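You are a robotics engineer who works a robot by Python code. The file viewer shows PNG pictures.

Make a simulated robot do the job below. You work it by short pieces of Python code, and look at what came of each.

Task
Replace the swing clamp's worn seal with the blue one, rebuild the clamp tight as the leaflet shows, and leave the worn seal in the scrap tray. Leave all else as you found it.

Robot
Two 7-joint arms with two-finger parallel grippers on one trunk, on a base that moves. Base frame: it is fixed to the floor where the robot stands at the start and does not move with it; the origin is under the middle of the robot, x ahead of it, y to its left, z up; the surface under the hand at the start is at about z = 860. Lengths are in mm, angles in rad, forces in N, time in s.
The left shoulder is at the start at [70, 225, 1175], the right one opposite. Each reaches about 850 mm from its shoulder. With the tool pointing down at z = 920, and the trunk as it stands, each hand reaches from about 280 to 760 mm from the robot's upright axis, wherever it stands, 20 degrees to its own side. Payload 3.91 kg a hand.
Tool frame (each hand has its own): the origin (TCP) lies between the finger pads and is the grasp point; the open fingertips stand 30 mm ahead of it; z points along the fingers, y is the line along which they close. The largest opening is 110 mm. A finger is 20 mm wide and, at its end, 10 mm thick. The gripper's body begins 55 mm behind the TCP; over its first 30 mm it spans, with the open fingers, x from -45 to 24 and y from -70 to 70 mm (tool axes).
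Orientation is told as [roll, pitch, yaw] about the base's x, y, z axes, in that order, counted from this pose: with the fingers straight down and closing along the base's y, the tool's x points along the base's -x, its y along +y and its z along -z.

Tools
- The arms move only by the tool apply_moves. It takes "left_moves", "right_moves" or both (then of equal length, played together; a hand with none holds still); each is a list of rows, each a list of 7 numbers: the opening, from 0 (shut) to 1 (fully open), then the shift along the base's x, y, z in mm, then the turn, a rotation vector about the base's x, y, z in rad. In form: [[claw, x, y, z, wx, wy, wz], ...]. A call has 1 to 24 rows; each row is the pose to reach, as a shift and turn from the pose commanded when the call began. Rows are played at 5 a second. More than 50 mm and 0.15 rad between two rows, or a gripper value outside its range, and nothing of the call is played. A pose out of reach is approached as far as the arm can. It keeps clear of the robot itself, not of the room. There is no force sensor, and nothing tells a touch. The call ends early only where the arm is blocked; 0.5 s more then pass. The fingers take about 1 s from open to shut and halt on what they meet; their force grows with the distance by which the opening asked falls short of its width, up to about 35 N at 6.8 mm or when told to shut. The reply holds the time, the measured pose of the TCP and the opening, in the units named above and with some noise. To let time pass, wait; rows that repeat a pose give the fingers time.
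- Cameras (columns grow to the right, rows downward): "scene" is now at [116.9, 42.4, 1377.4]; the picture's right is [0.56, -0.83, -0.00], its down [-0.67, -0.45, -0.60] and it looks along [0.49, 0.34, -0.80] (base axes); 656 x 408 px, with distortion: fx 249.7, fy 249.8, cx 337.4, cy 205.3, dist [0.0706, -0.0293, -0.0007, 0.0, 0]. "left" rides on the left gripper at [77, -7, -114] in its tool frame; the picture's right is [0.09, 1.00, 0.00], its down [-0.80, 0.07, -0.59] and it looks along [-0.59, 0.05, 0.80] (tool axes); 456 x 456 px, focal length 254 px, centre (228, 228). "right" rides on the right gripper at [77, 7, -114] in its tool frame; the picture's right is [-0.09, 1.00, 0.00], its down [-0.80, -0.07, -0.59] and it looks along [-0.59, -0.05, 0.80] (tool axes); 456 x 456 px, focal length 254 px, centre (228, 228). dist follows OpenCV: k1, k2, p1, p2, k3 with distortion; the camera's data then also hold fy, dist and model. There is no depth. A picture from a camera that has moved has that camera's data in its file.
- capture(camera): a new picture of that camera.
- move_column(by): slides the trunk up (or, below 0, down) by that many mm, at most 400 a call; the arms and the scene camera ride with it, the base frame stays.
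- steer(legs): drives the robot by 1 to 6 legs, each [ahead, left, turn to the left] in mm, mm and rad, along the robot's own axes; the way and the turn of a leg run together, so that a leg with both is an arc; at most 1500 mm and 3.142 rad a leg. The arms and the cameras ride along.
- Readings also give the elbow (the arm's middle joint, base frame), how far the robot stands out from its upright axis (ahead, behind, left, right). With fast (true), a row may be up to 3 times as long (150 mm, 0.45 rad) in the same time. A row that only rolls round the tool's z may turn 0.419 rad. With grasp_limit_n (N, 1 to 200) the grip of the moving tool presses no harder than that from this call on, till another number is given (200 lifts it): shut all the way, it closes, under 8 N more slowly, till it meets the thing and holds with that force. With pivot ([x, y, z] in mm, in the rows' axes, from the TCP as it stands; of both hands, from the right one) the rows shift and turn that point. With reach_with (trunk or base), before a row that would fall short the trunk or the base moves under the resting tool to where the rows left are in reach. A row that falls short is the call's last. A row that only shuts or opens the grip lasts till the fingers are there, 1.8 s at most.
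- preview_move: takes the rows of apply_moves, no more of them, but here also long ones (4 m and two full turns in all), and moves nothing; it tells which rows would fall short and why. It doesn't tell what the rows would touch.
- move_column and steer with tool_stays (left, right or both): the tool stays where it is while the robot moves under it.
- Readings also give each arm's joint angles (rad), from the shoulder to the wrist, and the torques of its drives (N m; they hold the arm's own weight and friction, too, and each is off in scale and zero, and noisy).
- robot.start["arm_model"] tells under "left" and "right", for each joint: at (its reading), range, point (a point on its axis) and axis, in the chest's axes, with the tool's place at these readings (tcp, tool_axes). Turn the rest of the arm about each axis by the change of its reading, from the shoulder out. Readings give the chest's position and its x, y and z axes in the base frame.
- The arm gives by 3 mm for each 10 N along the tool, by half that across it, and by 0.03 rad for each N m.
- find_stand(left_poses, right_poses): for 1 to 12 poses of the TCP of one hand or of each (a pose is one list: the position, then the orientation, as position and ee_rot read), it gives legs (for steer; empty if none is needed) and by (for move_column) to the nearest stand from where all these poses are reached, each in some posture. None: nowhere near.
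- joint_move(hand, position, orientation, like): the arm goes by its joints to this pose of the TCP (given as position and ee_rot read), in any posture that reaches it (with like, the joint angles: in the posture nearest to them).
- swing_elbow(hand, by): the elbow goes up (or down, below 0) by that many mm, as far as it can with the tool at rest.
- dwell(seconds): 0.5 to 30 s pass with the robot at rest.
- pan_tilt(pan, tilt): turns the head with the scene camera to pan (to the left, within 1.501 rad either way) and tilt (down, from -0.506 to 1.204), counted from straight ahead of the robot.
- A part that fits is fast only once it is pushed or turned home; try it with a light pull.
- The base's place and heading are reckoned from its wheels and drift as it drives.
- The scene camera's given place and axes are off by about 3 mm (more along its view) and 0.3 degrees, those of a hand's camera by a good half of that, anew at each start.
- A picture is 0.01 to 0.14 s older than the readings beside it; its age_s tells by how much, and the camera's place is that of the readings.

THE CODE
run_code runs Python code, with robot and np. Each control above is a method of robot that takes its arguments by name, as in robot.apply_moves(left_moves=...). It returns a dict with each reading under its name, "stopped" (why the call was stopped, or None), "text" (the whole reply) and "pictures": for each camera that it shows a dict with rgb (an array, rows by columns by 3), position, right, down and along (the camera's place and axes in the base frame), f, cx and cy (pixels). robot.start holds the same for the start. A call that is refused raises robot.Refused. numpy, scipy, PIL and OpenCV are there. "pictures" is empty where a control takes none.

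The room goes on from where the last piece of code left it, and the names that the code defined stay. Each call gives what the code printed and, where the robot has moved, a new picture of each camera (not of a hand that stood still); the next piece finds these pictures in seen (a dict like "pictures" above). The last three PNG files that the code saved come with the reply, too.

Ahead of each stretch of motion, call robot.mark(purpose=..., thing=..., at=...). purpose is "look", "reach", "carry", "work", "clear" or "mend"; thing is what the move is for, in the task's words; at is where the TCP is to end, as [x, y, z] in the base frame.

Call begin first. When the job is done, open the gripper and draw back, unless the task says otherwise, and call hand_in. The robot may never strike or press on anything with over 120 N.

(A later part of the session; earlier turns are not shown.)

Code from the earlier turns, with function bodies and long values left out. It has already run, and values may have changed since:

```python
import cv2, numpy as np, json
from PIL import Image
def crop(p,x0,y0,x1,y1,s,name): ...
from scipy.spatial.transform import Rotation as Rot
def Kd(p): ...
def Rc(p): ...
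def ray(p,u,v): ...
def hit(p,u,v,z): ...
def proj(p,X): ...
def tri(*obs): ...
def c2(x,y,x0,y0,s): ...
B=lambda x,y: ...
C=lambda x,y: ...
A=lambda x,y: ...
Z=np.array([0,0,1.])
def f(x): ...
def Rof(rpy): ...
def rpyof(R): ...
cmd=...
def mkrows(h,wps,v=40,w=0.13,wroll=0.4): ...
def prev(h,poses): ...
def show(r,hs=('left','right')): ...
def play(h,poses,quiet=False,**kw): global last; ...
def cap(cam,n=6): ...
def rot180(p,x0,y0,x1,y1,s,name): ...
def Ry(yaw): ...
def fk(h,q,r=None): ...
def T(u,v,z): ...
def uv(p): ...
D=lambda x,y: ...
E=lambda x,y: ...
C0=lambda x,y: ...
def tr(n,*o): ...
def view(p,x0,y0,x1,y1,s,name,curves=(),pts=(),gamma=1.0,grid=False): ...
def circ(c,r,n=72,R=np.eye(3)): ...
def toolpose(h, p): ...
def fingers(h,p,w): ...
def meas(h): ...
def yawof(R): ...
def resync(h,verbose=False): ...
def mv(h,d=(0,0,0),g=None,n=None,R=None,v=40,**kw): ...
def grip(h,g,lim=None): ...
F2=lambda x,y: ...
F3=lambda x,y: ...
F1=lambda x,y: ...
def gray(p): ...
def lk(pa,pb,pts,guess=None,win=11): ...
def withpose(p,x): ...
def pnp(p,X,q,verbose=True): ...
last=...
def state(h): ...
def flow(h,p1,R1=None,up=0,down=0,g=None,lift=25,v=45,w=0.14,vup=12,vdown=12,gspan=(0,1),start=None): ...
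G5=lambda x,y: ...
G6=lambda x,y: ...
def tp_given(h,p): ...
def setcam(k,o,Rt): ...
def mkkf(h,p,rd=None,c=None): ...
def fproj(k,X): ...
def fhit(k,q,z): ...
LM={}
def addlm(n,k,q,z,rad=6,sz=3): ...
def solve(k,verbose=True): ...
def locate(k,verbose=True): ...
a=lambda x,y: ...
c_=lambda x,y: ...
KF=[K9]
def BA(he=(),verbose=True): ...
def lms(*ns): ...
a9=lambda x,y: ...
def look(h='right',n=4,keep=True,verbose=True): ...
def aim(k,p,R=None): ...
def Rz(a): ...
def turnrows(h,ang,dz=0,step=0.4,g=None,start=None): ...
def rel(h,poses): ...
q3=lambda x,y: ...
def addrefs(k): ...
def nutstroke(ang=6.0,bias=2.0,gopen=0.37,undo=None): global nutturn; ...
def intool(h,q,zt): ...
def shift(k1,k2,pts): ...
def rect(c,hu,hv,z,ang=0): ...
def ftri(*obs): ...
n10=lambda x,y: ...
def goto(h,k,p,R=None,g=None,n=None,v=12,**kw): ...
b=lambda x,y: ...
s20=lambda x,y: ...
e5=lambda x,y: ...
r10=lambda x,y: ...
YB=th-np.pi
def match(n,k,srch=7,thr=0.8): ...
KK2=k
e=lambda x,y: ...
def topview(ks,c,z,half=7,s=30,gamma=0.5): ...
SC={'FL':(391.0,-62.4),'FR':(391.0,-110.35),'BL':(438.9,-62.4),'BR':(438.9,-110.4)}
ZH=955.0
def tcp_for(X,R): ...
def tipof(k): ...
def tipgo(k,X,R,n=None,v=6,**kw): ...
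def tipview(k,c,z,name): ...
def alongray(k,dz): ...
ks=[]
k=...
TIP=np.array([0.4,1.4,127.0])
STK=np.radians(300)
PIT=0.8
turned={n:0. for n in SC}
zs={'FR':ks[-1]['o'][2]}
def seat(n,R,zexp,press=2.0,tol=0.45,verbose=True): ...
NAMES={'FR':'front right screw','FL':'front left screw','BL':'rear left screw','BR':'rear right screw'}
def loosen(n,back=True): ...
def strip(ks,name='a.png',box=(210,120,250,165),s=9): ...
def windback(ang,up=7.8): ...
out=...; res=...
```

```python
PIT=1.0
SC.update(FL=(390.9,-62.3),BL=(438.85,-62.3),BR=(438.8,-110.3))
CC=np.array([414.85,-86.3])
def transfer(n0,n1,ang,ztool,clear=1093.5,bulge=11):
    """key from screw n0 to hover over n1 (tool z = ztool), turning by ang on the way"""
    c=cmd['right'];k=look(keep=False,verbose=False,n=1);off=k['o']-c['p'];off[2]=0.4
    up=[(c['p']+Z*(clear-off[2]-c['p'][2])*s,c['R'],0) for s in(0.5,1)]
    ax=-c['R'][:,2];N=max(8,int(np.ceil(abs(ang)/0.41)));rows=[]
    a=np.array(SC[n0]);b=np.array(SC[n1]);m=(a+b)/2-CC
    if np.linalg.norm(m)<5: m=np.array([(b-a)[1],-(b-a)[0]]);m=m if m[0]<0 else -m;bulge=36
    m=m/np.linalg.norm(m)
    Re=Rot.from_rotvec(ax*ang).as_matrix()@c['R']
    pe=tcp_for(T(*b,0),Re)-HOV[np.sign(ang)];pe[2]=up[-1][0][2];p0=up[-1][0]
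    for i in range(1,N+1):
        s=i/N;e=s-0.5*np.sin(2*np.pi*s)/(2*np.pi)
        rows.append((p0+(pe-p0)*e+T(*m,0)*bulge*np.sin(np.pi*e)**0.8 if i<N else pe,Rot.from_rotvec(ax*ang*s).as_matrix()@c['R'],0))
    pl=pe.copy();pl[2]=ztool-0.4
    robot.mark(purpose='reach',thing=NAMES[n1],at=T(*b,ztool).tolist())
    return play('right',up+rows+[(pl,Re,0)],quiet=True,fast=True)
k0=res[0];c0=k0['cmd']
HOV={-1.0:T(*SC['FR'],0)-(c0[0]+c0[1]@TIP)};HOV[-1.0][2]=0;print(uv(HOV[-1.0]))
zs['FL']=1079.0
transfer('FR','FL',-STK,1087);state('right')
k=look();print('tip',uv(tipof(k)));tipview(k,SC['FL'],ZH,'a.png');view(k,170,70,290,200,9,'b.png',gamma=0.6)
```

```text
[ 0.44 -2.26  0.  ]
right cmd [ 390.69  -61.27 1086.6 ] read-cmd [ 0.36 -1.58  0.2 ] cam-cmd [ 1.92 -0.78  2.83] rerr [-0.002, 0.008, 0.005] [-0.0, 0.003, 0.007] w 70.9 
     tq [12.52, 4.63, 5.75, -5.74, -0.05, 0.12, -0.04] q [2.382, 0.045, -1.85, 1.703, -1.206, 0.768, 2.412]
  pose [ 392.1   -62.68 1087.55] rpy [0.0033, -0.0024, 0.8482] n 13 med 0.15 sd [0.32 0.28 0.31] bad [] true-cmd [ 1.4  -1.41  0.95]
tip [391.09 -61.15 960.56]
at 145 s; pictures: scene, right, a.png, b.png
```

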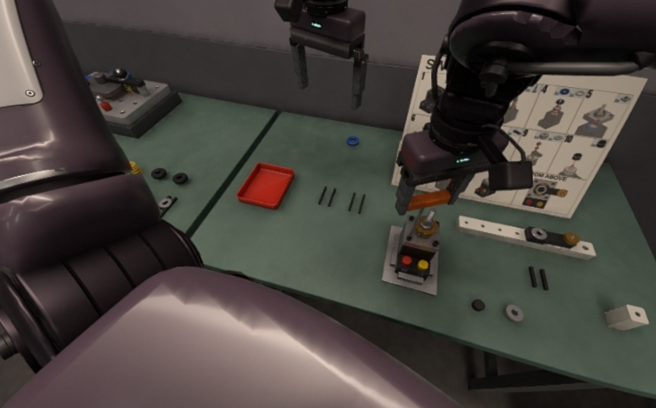

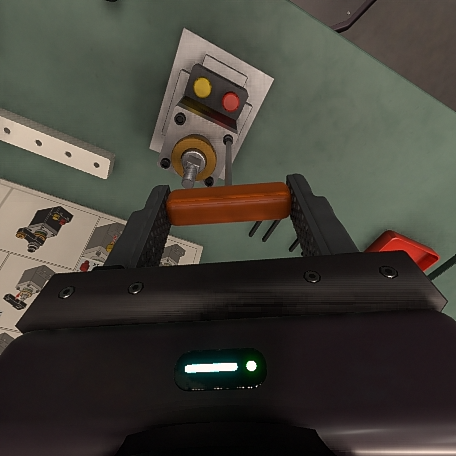

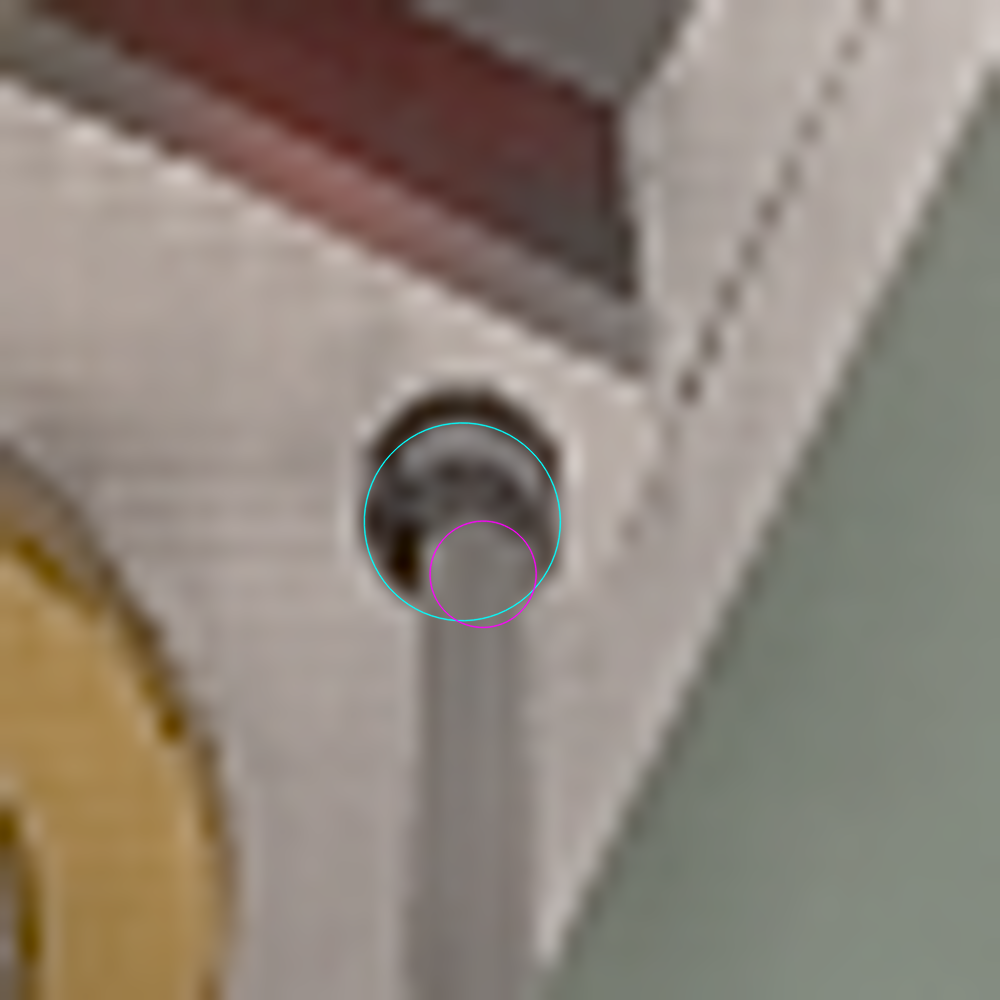

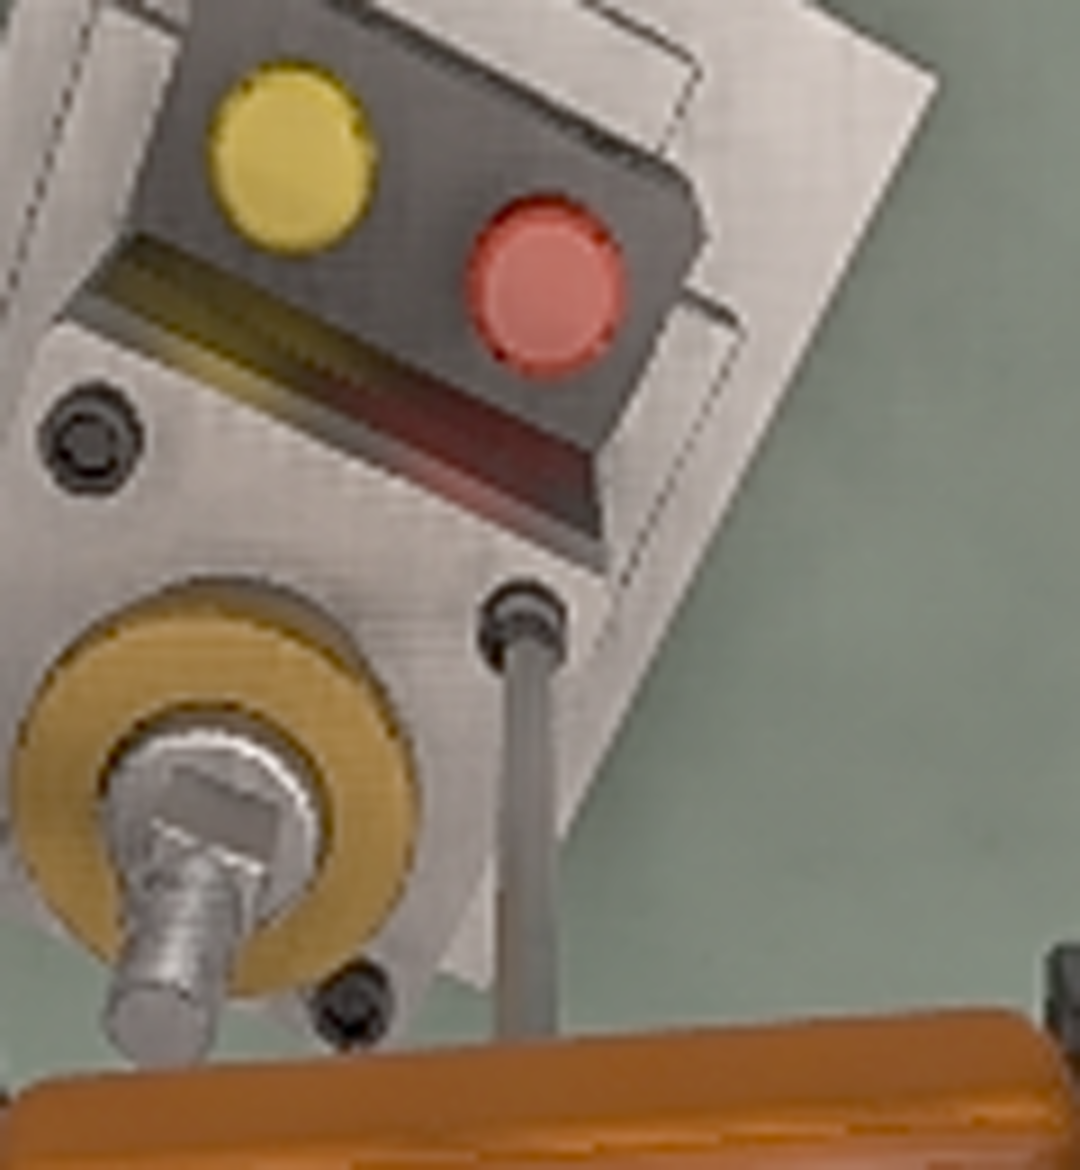

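```python
TIP=np.array([0.4,1.25,127.0]);addrefs(k)
def loosen_all(n,N=5):
    out=[]
    for i in range(N):
        res=loosen(n,back=i>0);out.append(res[1] or res[0])
        if res[1] is None: break
        if i==0: HOV[-1.0]=T(*SC[n],0)-(res[0]['cmd'][0]+res[0]['cmd'][1]@TIP);HOV[-1.0][2]=0
    strip(out,s=6);return res
res=loosen_all('FL')
```

```text
hover tip [391.16 -61.27 960.61] err [-0.26 -1.03] n 13; seated z 1078.85 (exp 1079.00) tip [390.77 -62.08 951.87] z-cmd 2.86 free 1.01
FL turns 0.83 z 1079.76 rise 0.91 tip [391.16 -62.44 952.77] z-cmd 2.93 n 18 q7 -2.51
   hover tip [390.8  -63.31 958.21] err [0.1  1.01] n 12; seated z 1079.65 (exp 1079.76) tip [390.85 -61.93 952.66] z-cmd 2.46 free 0.58
FL turns 1.67 z 1080.56 rise 0.91 tip [391.15 -62.25 953.57] z-cmd 2.54 n 19 q7 -2.494
   hover tip [390.51 -62.14 960.41] err [ 0.39 -0.16] n 13; seated z 1080.76 (exp 1080.56) tip [390.86 -61.96 953.77] z-cmd 3.80 free 1.60
FL turns 2.50 z 1081.41 rise 0.65 tip [391.15 -62.3  954.42] z-cmd 3.61 n 18 q7 -2.513
   hover tip [390.76 -62.83 959.94] err [0.14 0.53] n 13; seated z 1081.26 (exp 1081.41) tip [390.82 -61.84 954.27] z-cmd 3.19 free 1.34
FL turns 3.33 z 1082.32 rise 1.06 tip [391.22 -62.16 955.32] z-cmd 3.42 n 19 q7 -2.51
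   hover tip [390.65 -61.76 960.19] err [ 0.25 -0.54] n 13; seated z 1082.35 (exp 1082.32) tip [390.8  -61.96 955.36] z-cmd 2.51 free 0.48
FL turns 4.17 z 1083.25 rise 0.90 tip [391.61 -61.96 956.25] z-cmd 2.58 n 19 q7 -2.485
at 178 s; pictures: scene, right, a.png
```

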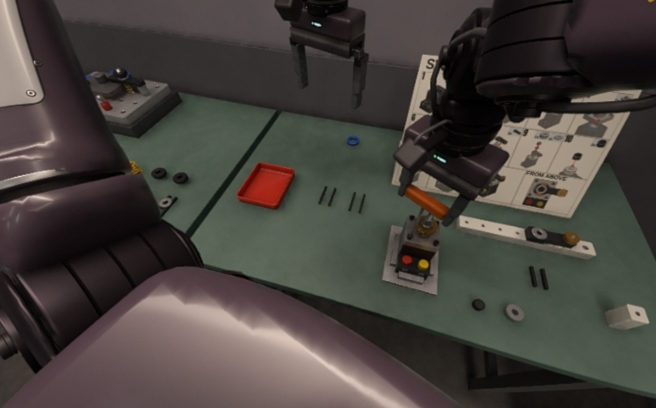

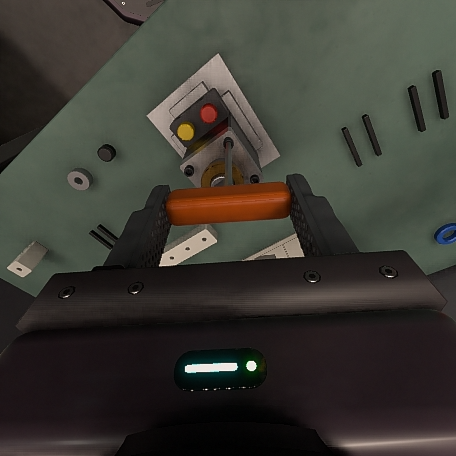

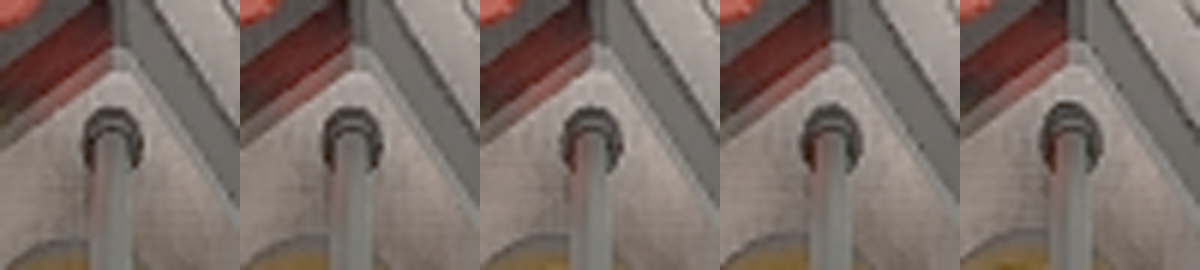

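```python
EXT=np.radians(20)
play('right',turnrows('right',EXT),quiet=True);turned['FL']+=EXT
k=look(keep=False);print('tip',uv(tipof(k)),last['right_joint angles'])
zs['BL']=1079.0
transfer('FL','BL',-STK-EXT,1087);state('right')
k=look();print('tip',uv(tipof(k)));tipview(k,SC['BL'],ZH,'a.png');view(k,150,70,290,200,8,'b.png',gamma=0.6)
```

```text
pose [ 391.33  -62.89 1083.06] rpy [-0.0014, -0.0023, 0.1492] n 17 med 0.13 sd [0.32 0.23 0.2 ] bad [] true-cmd [ 0.03 -1.43  2.38]
tip [391.41 -61.81 956.05] [2.761, -0.099, -2.258, 1.806, -0.422, 0.97, -2.782]
right cmd [ 438.38  -62.3  1086.6 ] read-cmd [-0.84 -2.41  2.  ] cam-cmd [ 2.57 -0.4   2.34] rerr [-0.001, 0.005, 0.005] [-0.003, 0.002, 0.007] w 70.9 
     tq [12.63, 5.68, 4.85, -6.18, -0.05, 0.11, -0.02] q [2.386, -0.063, -1.963, 1.501, -1.176, 0.836, 2.292]
  pose [ 439.03  -63.94 1088.08] rpy [0.0009, -0.0039, 0.8494] n 10 med 0.15 sd [0.35 0.29 0.27] bad [] true-cmd [ 0.65 -1.64  1.48]
tip [438.41 -62.72 961.08]
at 182 s; pictures: scene, right, a.png, b.png
```

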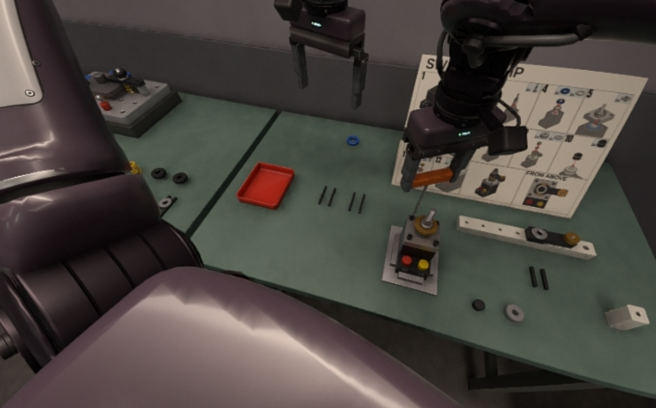

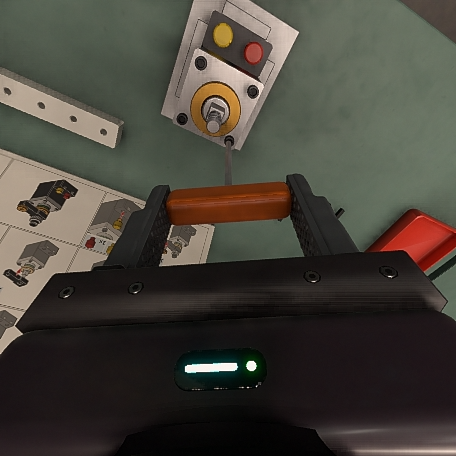

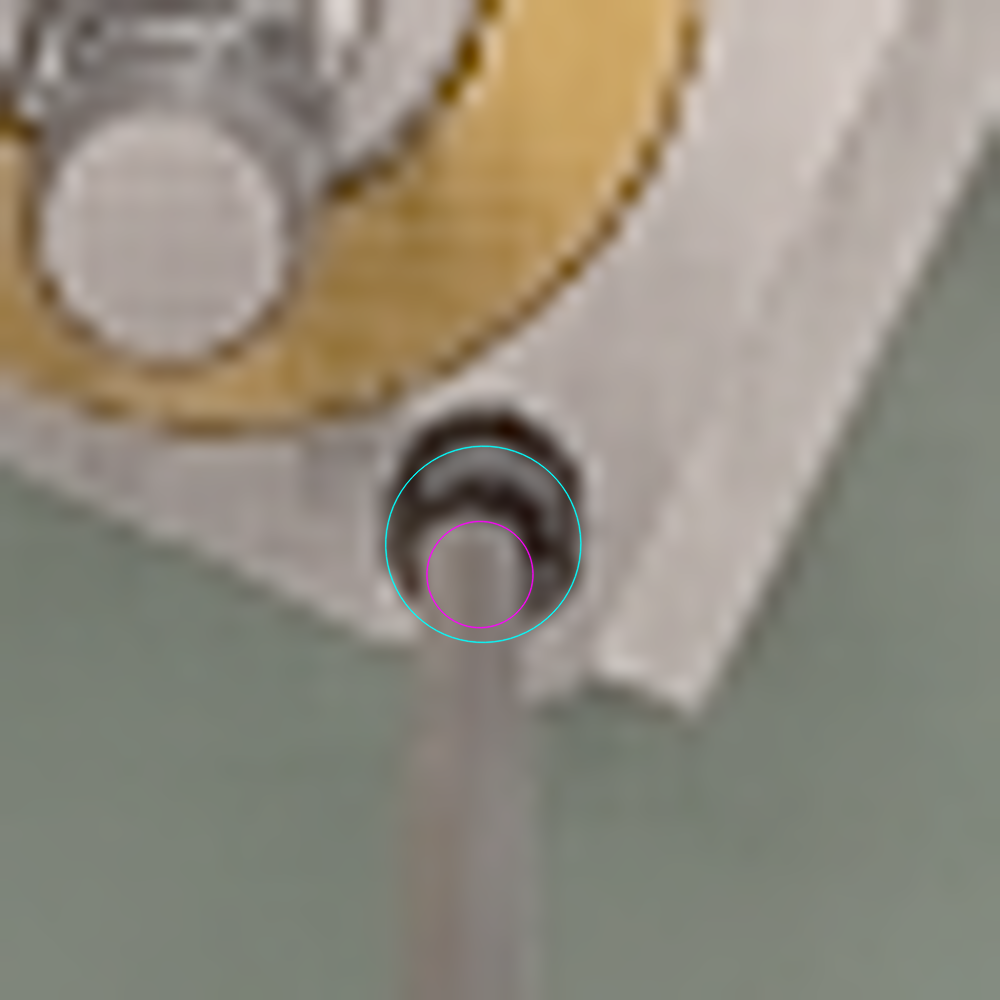

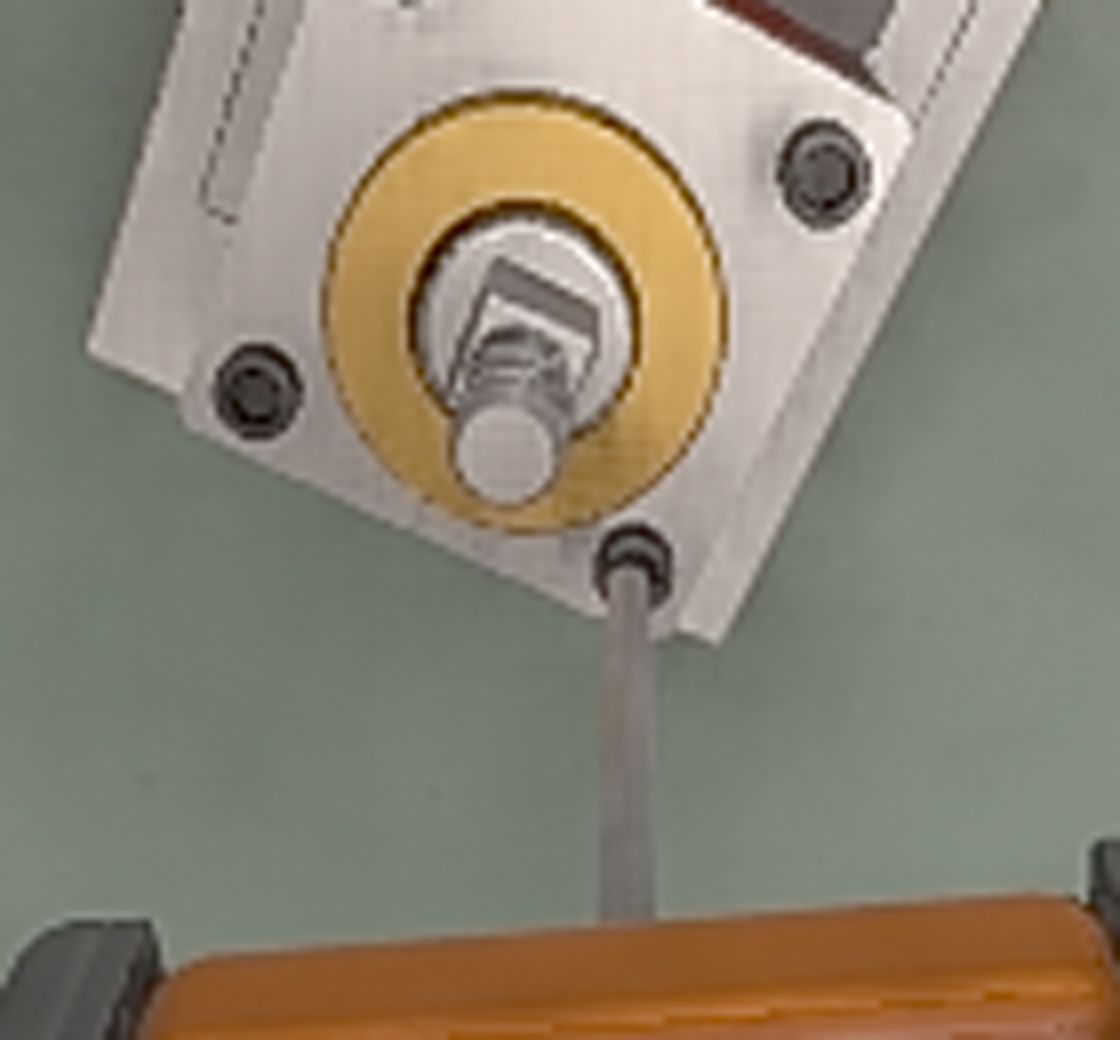

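```python
TIP=np.array([0.4,0.9,127.0]);addrefs(k)
res=loosen_all('BL')
```

```text
hover tip [438.61 -63.02 961.11] err [0.24 0.72] n 10; seated z 1079.19 (exp 1079.00) tip [438.98 -62.15 952.19] z-cmd 3.70 free 1.51
BL turns 0.83 z 1079.99 rise 0.81 tip [439.02 -62.37 953.  ] z-cmd 3.67 n 17 q7 -2.566
   hover tip [439.24 -63.11 957.38] err [-0.39  0.81] n 10; seated z 1079.87 (exp 1079.99) tip [438.76 -62.04 952.87] z-cmd 2.13 free 0.26
BL turns 1.67 z 1080.82 rise 0.94 tip [438.95 -62.37 953.82] z-cmd 2.24 n 17 q7 -2.578
   hover tip [438.37 -62.88 960.08] err [0.48 0.58] n 10; seated z 1080.83 (exp 1080.82) tip [438.71 -61.94 953.82] z-cmd 2.72 free 0.71
BL turns 2.50 z 1081.68 rise 0.86 tip [439.17 -62.3  954.68] z-cmd 2.74 n 16 q7 -2.574
   hover tip [438.87 -61.77 960.27] err [-0.02 -0.53] n 10; seated z 1081.64 (exp 1081.68) tip [438.84 -61.93 954.64] z-cmd 2.49 free 0.53
BL turns 3.33 z 1082.53 rise 0.89 tip [439.19 -62.3  955.53] z-cmd 2.54 n 16 q7 -2.583
   hover tip [438.67 -62.64 960.94] err [0.18 0.34] n 10; seated z 1082.28 (exp 1082.53) tip [438.88 -61.78 955.27] z-cmd 1.89 free 0.15
BL turns 4.17 z 1083.26 rise 0.98 tip [439.44 -62.07 956.26] z-cmd 2.04 n 17 q7 -2.583
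at 215 s; pictures: scene, right, a.png
```

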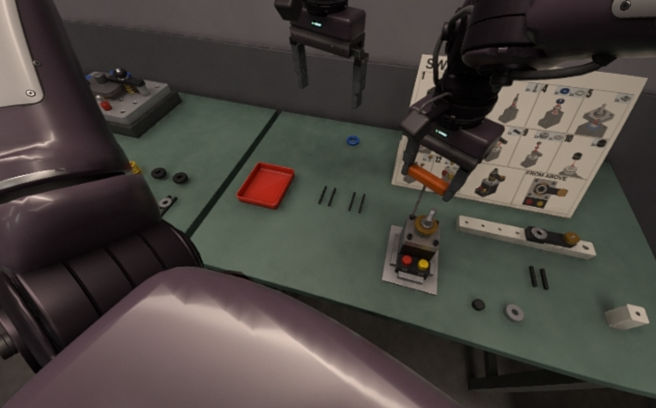

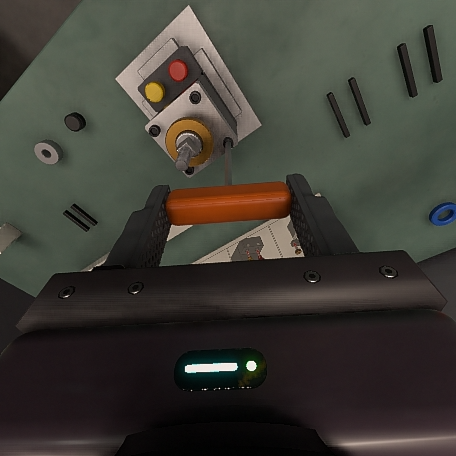

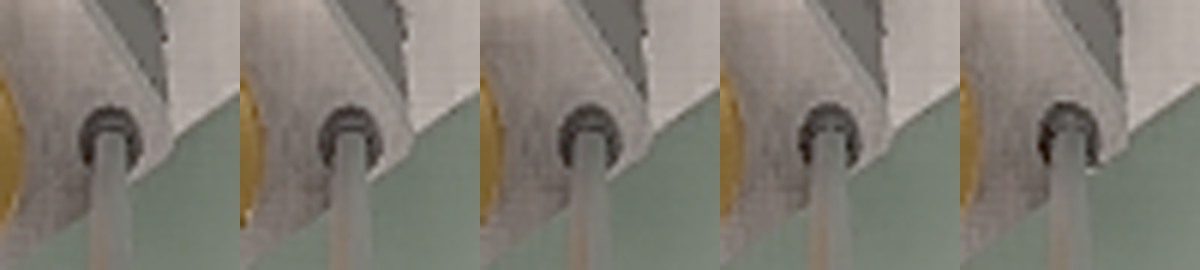

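```python
EXT=np.radians(18)
play('right',turnrows('right',EXT),quiet=True);turned['BL']+=EXT
k=look(keep=False);print('tip',uv(tipof(k)),last['right_joint angles'])
zs['BR']=1079.0
transfer('BL','BR',-STK-EXT,1087);state('right')
k=look();print('tip',uv(tipof(k)));tipview(k,SC['BR'],ZH,'a.png');view(k,160,70,300,200,8,'b.png',gamma=0.6)
```

```text
pose [ 439.63  -62.59 1083.29] rpy [-0.0018, 0.0008, 0.1113] n 18 med 0.14 sd [0.31 0.23 0.16] bad [] true-cmd [ 0.77 -2.22  2.08]
tip [439.28 -61.83 956.29] [2.667, -0.183, -2.318, 1.613, -0.452, 1.028, -2.833]
right cmd [ 438.57 -109.58 1086.6 ] read-cmd [ 0.64 -2.7  -1.  ] cam-cmd [ 3.07 -1.14  0.91] rerr [-0.0, 0.006, 0.006] [-0.0, 0.005, 0.007] w 70.9 
     tq [13.38, 4.33, 5.74, -6.08, -0.07, 0.1, 0.03] q [2.382, 0.052, -2.007, 1.569, -1.185, 0.81, 2.218]
  pose [ 439.74 -111.57 1086.23] rpy [0.0024, -0.0029, 0.8503] n 14 med 0.27 sd [0.37 0.25 0.2 ] bad ['red'] true-cmd [ 1.17 -1.99 -0.37]
tip [ 439.1  -110.55  959.23]
at 220 s; pictures: scene, right, a.png, b.png
```

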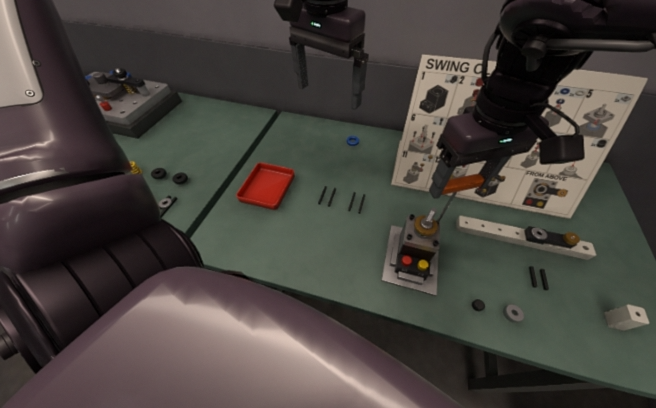

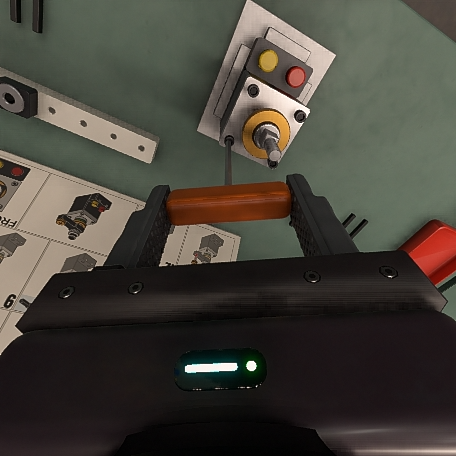

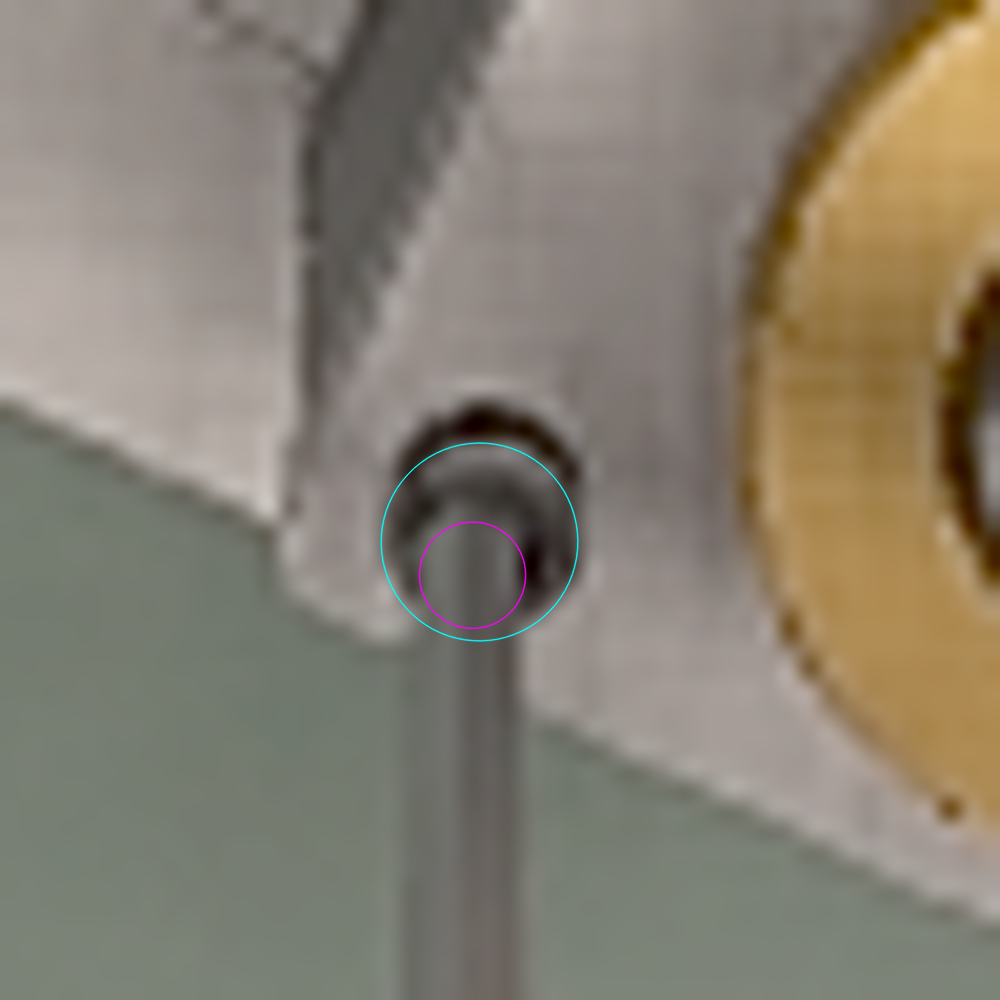

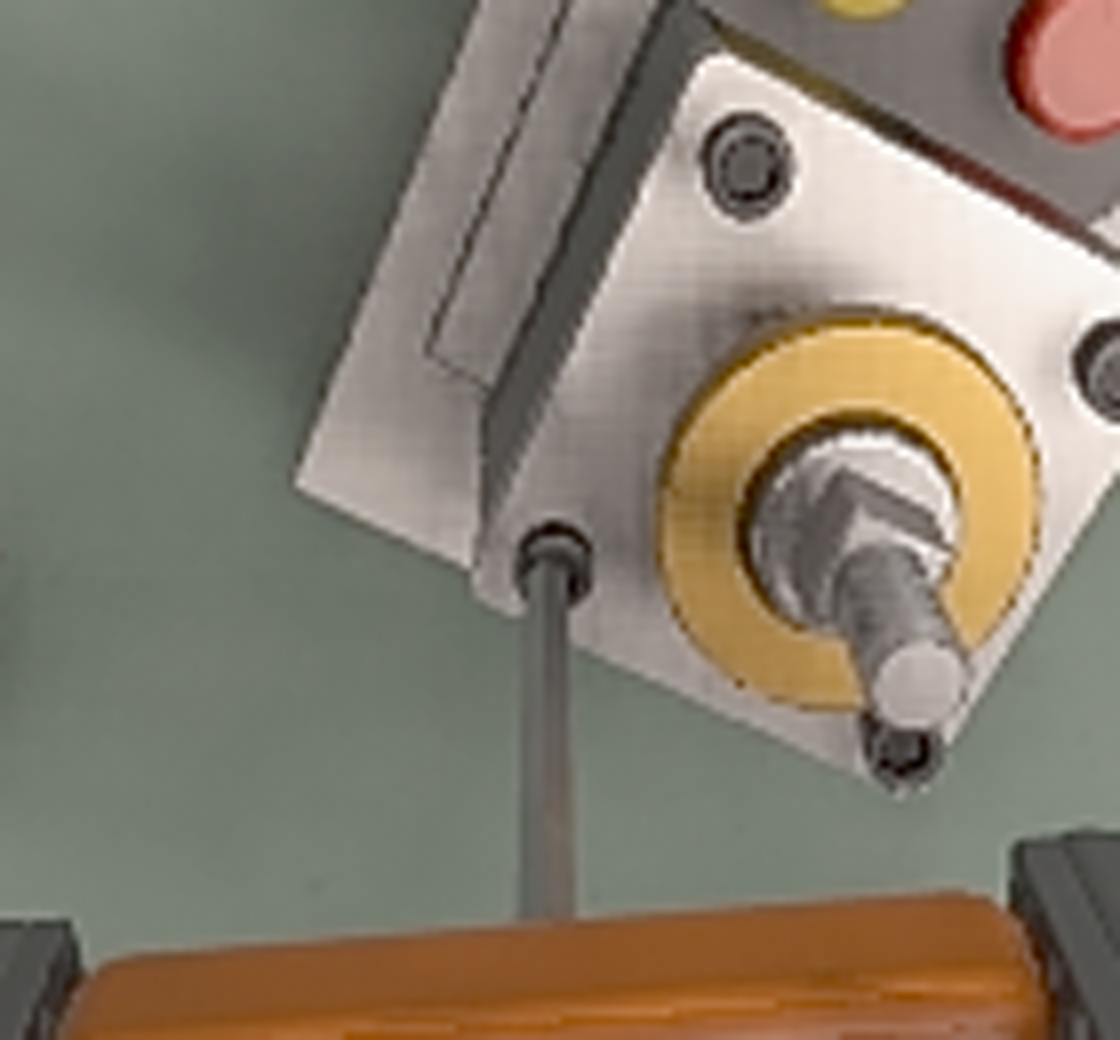

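```python
TIP=np.array([0.9,0.4,127.0]);addrefs(k)
res=loosen_all('BR')
```

```text
hover tip [ 438.94 -111.23  959.22] err [-0.14  0.93] n 14; seated z 1079.27 (exp 1079.00) tip [ 438.56 -110.55  952.26] z-cmd 1.89 free -0.38
BR turns 0.83 z 1080.08 rise 0.81 tip [ 438.69 -110.57  953.08] z-cmd 1.86 n 10 q7 -2.69
   hover tip [ 439.17 -111.48  959.79] err [-0.37  1.18] n 14; seated z 1079.95 (exp 1080.08) tip [ 438.68 -110.45  952.95] z-cmd 2.66 free 0.78
BR turns 1.67 z 1080.90 rise 0.94 tip [ 438.64 -110.56  953.89] z-cmd 2.76 n 11 q7 -2.655
   hover tip [ 438.54 -109.53  958.47] err [ 0.26 -0.77] n 14; seated z 1080.93 (exp 1080.90) tip [ 438.64 -110.28  953.92] z-cmd 1.57 free -0.47
BR turns 2.50 z 1081.78 rise 0.85 tip [ 438.83 -110.51  954.78] z-cmd 1.59 n 11 q7 -2.648
   hover tip [ 439.09 -110.37  961.25] err [-0.29  0.07] n 14; seated z 1081.69 (exp 1081.78) tip [ 438.69 -110.32  954.69] z-cmd 2.17 free 0.26
BR turns 3.33 z 1082.64 rise 0.95 tip [ 438.85 -110.44  955.64] z-cmd 2.29 n 10 q7 -2.663
   hover tip [ 438.54 -110.96  960.56] err [0.26 0.66] n 14; seated z 1082.52 (exp 1082.64) tip [ 438.72 -110.22  955.52] z-cmd 1.29 free -0.59
BR turns 4.17 z 1083.38 rise 0.86 tip [ 438.82 -110.09  956.38] z-cmd 1.31 n 11 q7 -2.679
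at 254 s; pictures: scene, right, a.png
```

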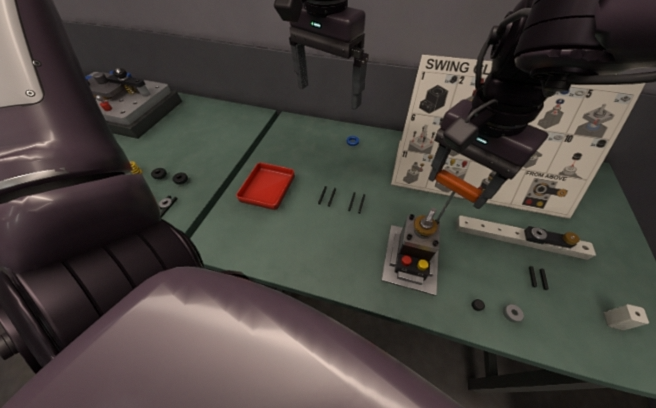

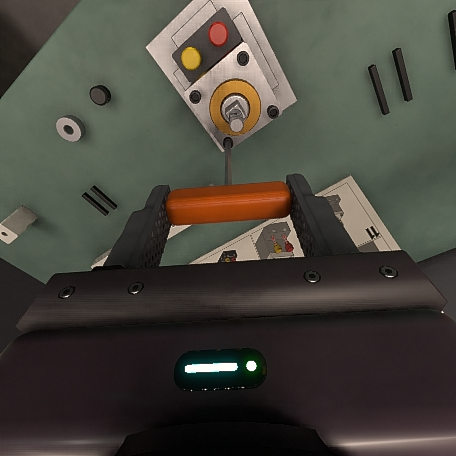

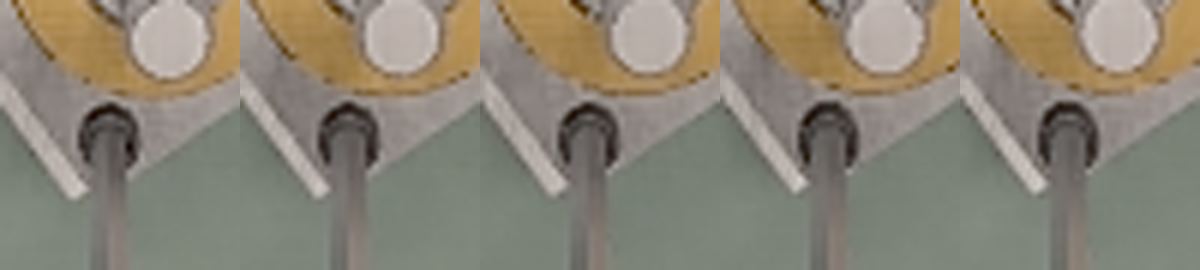

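```python
EXT=np.radians(13)
play('right',turnrows('right',EXT),quiet=True);turned['BR']+=EXT
k=look();print('tip',uv(tipof(k)),last['right_joint angles']);addrefs(k)
HOLE=(375.3,-456.2)
pt=tcp_for(T(*HOLE,918),Ry(YB))
poses=flow('right',pt-T(0.6,-0.6,0),R1=Ry(YB),up=14,down=14,lift=(10,10),w=0.27,v=36,vup=7,vdown=7)
r=prev('right',poses);print(len(poses))
if 'every' in r['text']:
    robot.mark(purpose='carry',thing='T-handle key',at=KK2['o'].tolist())
    play('right',poses[:2],quiet=True);play('right',poses[2:],quiet=True,fast=True);state('right')
    k=look(keep=False);print('tip',uv(tipof(k)));view(k,200,110,260,170,16,'a.png',[circ(T(*HOLE,910),3.6),circ(tipof(k),2.5)],gamma=0.6)
```

```text
pose [ 439.05 -109.96 1083.31] rpy [-0.0039, -0.0057, 0.0264] n 15 med 0.18 sd [0.33 0.23 0.17] bad [] true-cmd [ 0.75 -2.45  1.24]
tip [ 438.85 -110.    956.31] [2.67, -0.091, -2.363, 1.682, -0.51, 0.991, -2.861]
every row is in reach
18
right cmd [ 373.8 -455.2 1045. ] read-cmd [ 1.59 -2.59 -1.6 ] cam-cmd [ 0.72 -0.73  1.03] rerr [-0.003, -0.003, 0.008] [-0.001, -0.001, 0.006] w 70.9 
     tq [13.32, -5.51, 7.03, -4.66, 0.09, 0.06, 0.04] q [2.48, 0.757, -2.461, 1.679, -1.326, 0.581, -1.196]
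  pose [ 375.68 -456.91 1044.52] rpy [0.0033, 0.002, -2.8109] n 4 med 0.06 sd [0.29 0.29 0.51] bad [] true-cmd [ 1.88 -1.7  -0.48]
tip [ 376.84 -457.72  917.52]
at 259 s; pictures: scene, right, a.png
```

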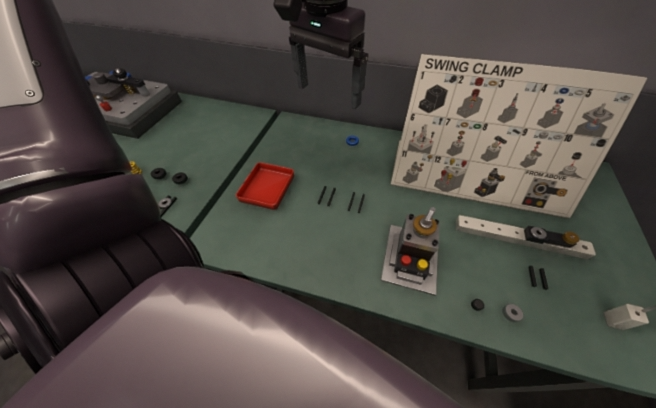

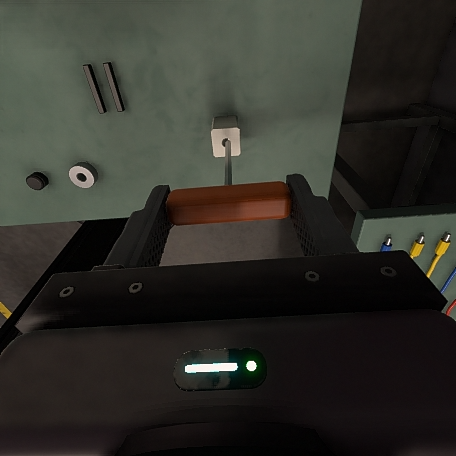

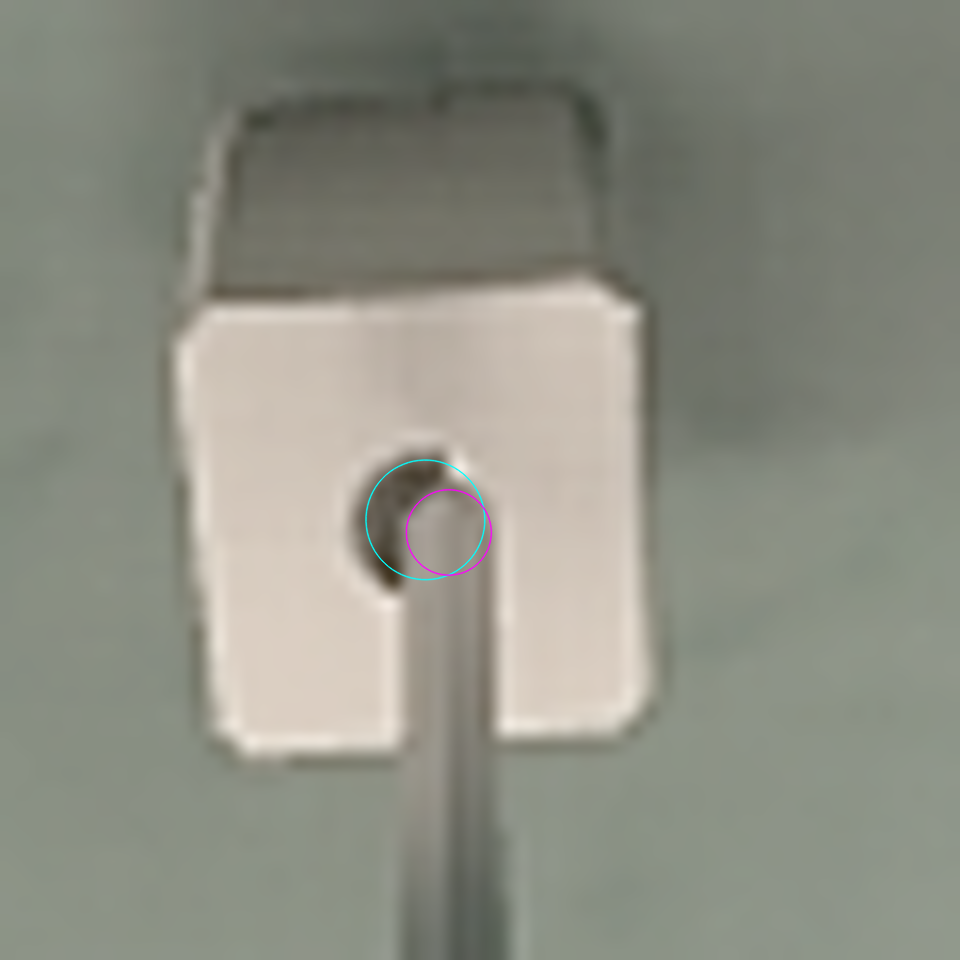

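```python
def keyin(k,tgt):
    e=T(*tgt,0)-tipof(k);e[2]=0;c=cmd['right'];z0=tipof(k)[2]
    play('right',[(c['p']+e+Z*(914-z0),c['R'],0),(c['p']+e+Z*(910-z0),c['R'],0),(c['p']+e+Z*(905-z0),c['R'],0)],quiet=True)
    k2=look(keep=False);print('tip',uv(tipof(k2)))
    if tipof(k2)[2]<906.8:
        mv('right',(0,0,992.3-k2['o'][2]),v=12);state('right');k2=look(keep=False);print('tip',uv(tipof(k2)))
    view(k2,130,100,330,260,5,'a.png',gamma=0.6);return k2
k=keyin(k,(374.9,-455.9))
```

```text
pose [ 373.58 -454.51 1032.66] rpy [0.0022, 0.0017, -2.8097] n 4 med 0.08 sd [0.27 0.27 0.5 ] bad [] true-cmd [ 1.72 -1.13  0.19]
tip [ 374.7  -455.18  905.67]
right cmd [ 371.86 -453.38  992.11] read-cmd [ 0.17 -1.19 -1.01] cam-cmd [ 0.18 -1.24  1.23] rerr [-0.003, -0.003, 0.008] [-0.002, -0.001, 0.008] w 70.9 
     tq [13.46, -5.27, 7.25, -3.85, -0.01, 0.09, -0.01] q [2.384, 0.803, -2.461, 1.733, -1.241, 0.475, -1.136]
  pose [ 373.22 -454.58  991.89] rpy [0.0042, 0.0021, -2.8106] n 3 med 0.08 sd [0.23 0.21 0.48] bad [] true-cmd [ 1.36 -1.2  -0.22]
tip [ 374.4  -455.51  864.9 ]
at 261 s; pictures: scene, right, a.png
```

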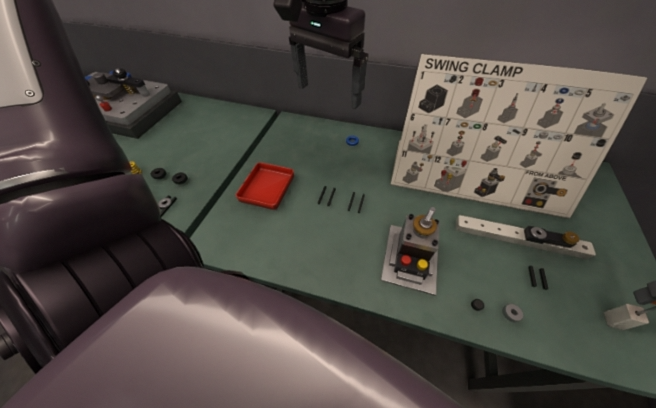

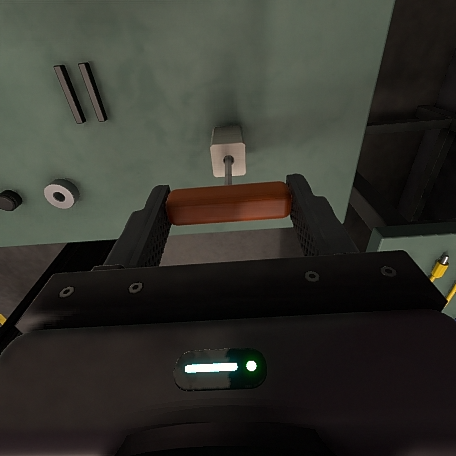

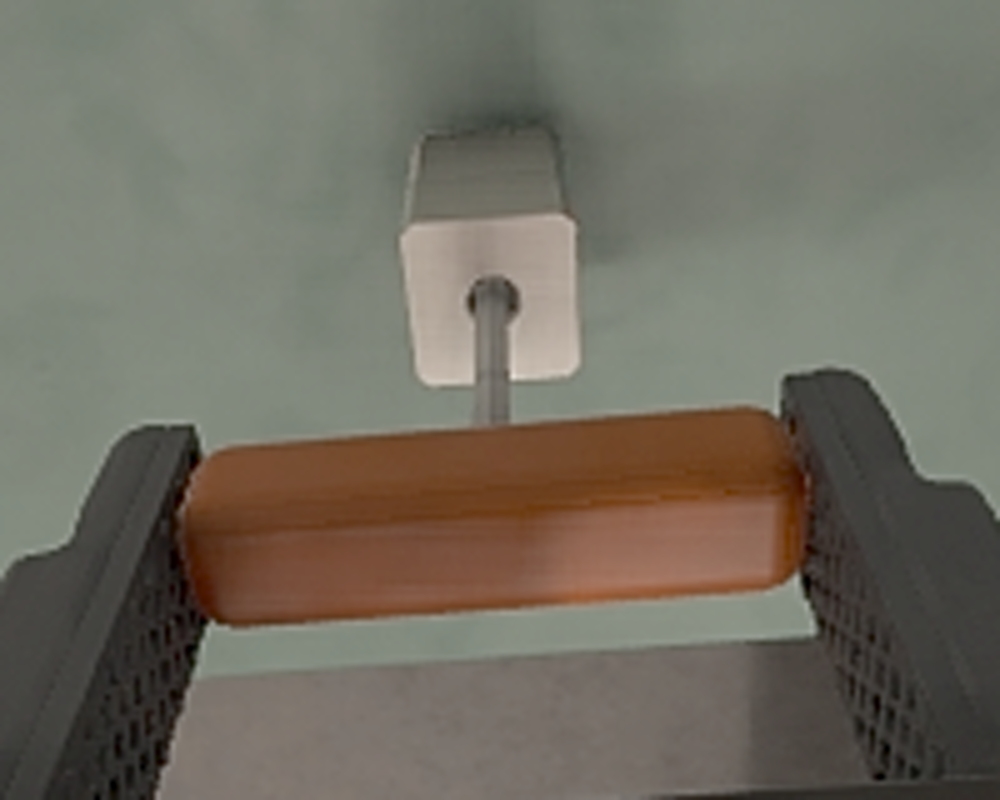

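```python
robot.mark(purpose='clear',thing='T-handle key',at=(k['o']+Z*28).tolist())
grip('right',0.82);KEY2=look(keep=False)
pa=T(414.85,-86.3,1030)
robot.mark(purpose='reach',thing='cover',at=pa.tolist())
poses=flow('right',pa-T(0.8,-1.6,0),R1=Ry(YB),up=28,down=36,lift=(25,10),vdown=18,vup=14)
print(np.array([uv(p[0]) for p in poses]))
r=prev('right',poses)
play('right',poses,quiet=True);state('right');k=look()
cs=[rect(CC,31,31,950),rect(CC,31,31,938)]
view(k,150,80,310,230,8,'a.png',cs,gamma=0.55);view(k,0,0,456,280,3,'b.png',gamma=0.6,pts=[LM[n]['X'] for n in LM if LM[n]['on']])
```

```text
pose [ 373.24 -454.22  992.21] rpy [0.0038, 0.0005, -2.8193] n 3 med 0.21 sd [0.24 0.22 0.49] bad [] true-cmd [ 1.38 -0.83  0.09]
[[ 371.86 -453.38 1006.11]
 [ 371.86 -453.38 1020.11]
 [ 373.51 -438.96 1041.93]
 [ 376.6  -411.93 1054.09]
 [ 380.38 -378.96 1062.22]
 [ 384.75 -340.79 1067.96]
 [ 389.55 -298.81 1071.77]
 [ 394.52 -255.39 1073.89]
 [ 399.34 -213.25 1074.59]
 [ 403.76 -174.65 1074.18]
 [ 407.64 -140.71 1072.94]
 [ 411.03 -111.08 1070.91]
 [ 414.05  -84.7  1066.  ]
 [ 414.05  -84.7  1048.  ]
 [ 414.05  -84.7  1030.  ]]
every row is in reach
right cmd [ 414.05  -84.7  1030.  ] read-cmd [ 1.5  -3.05 -0.5 ] cam-cmd [ 0.92 -2.57  0.87] rerr [-0.005, -0.003, -0.002] [-0.003, -0.0, -0.001] w 90.1 
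     tq [13.76, 4.41, 6.45, -4.55, -0.01, -0.05, 0.02] q [2.257, 0.056, -1.937, 1.689, -1.168, 0.635, -0.257]
  pose [ 416.47  -87.45 1030.29] rpy [0.0054, 0.0008, -2.8174] n 3 med 0.20 sd [0.34 0.36 0.49] bad [] true-cmd [ 2.42 -2.75  0.29]
at 266 s; pictures: scene, right, a.png, b.png
```

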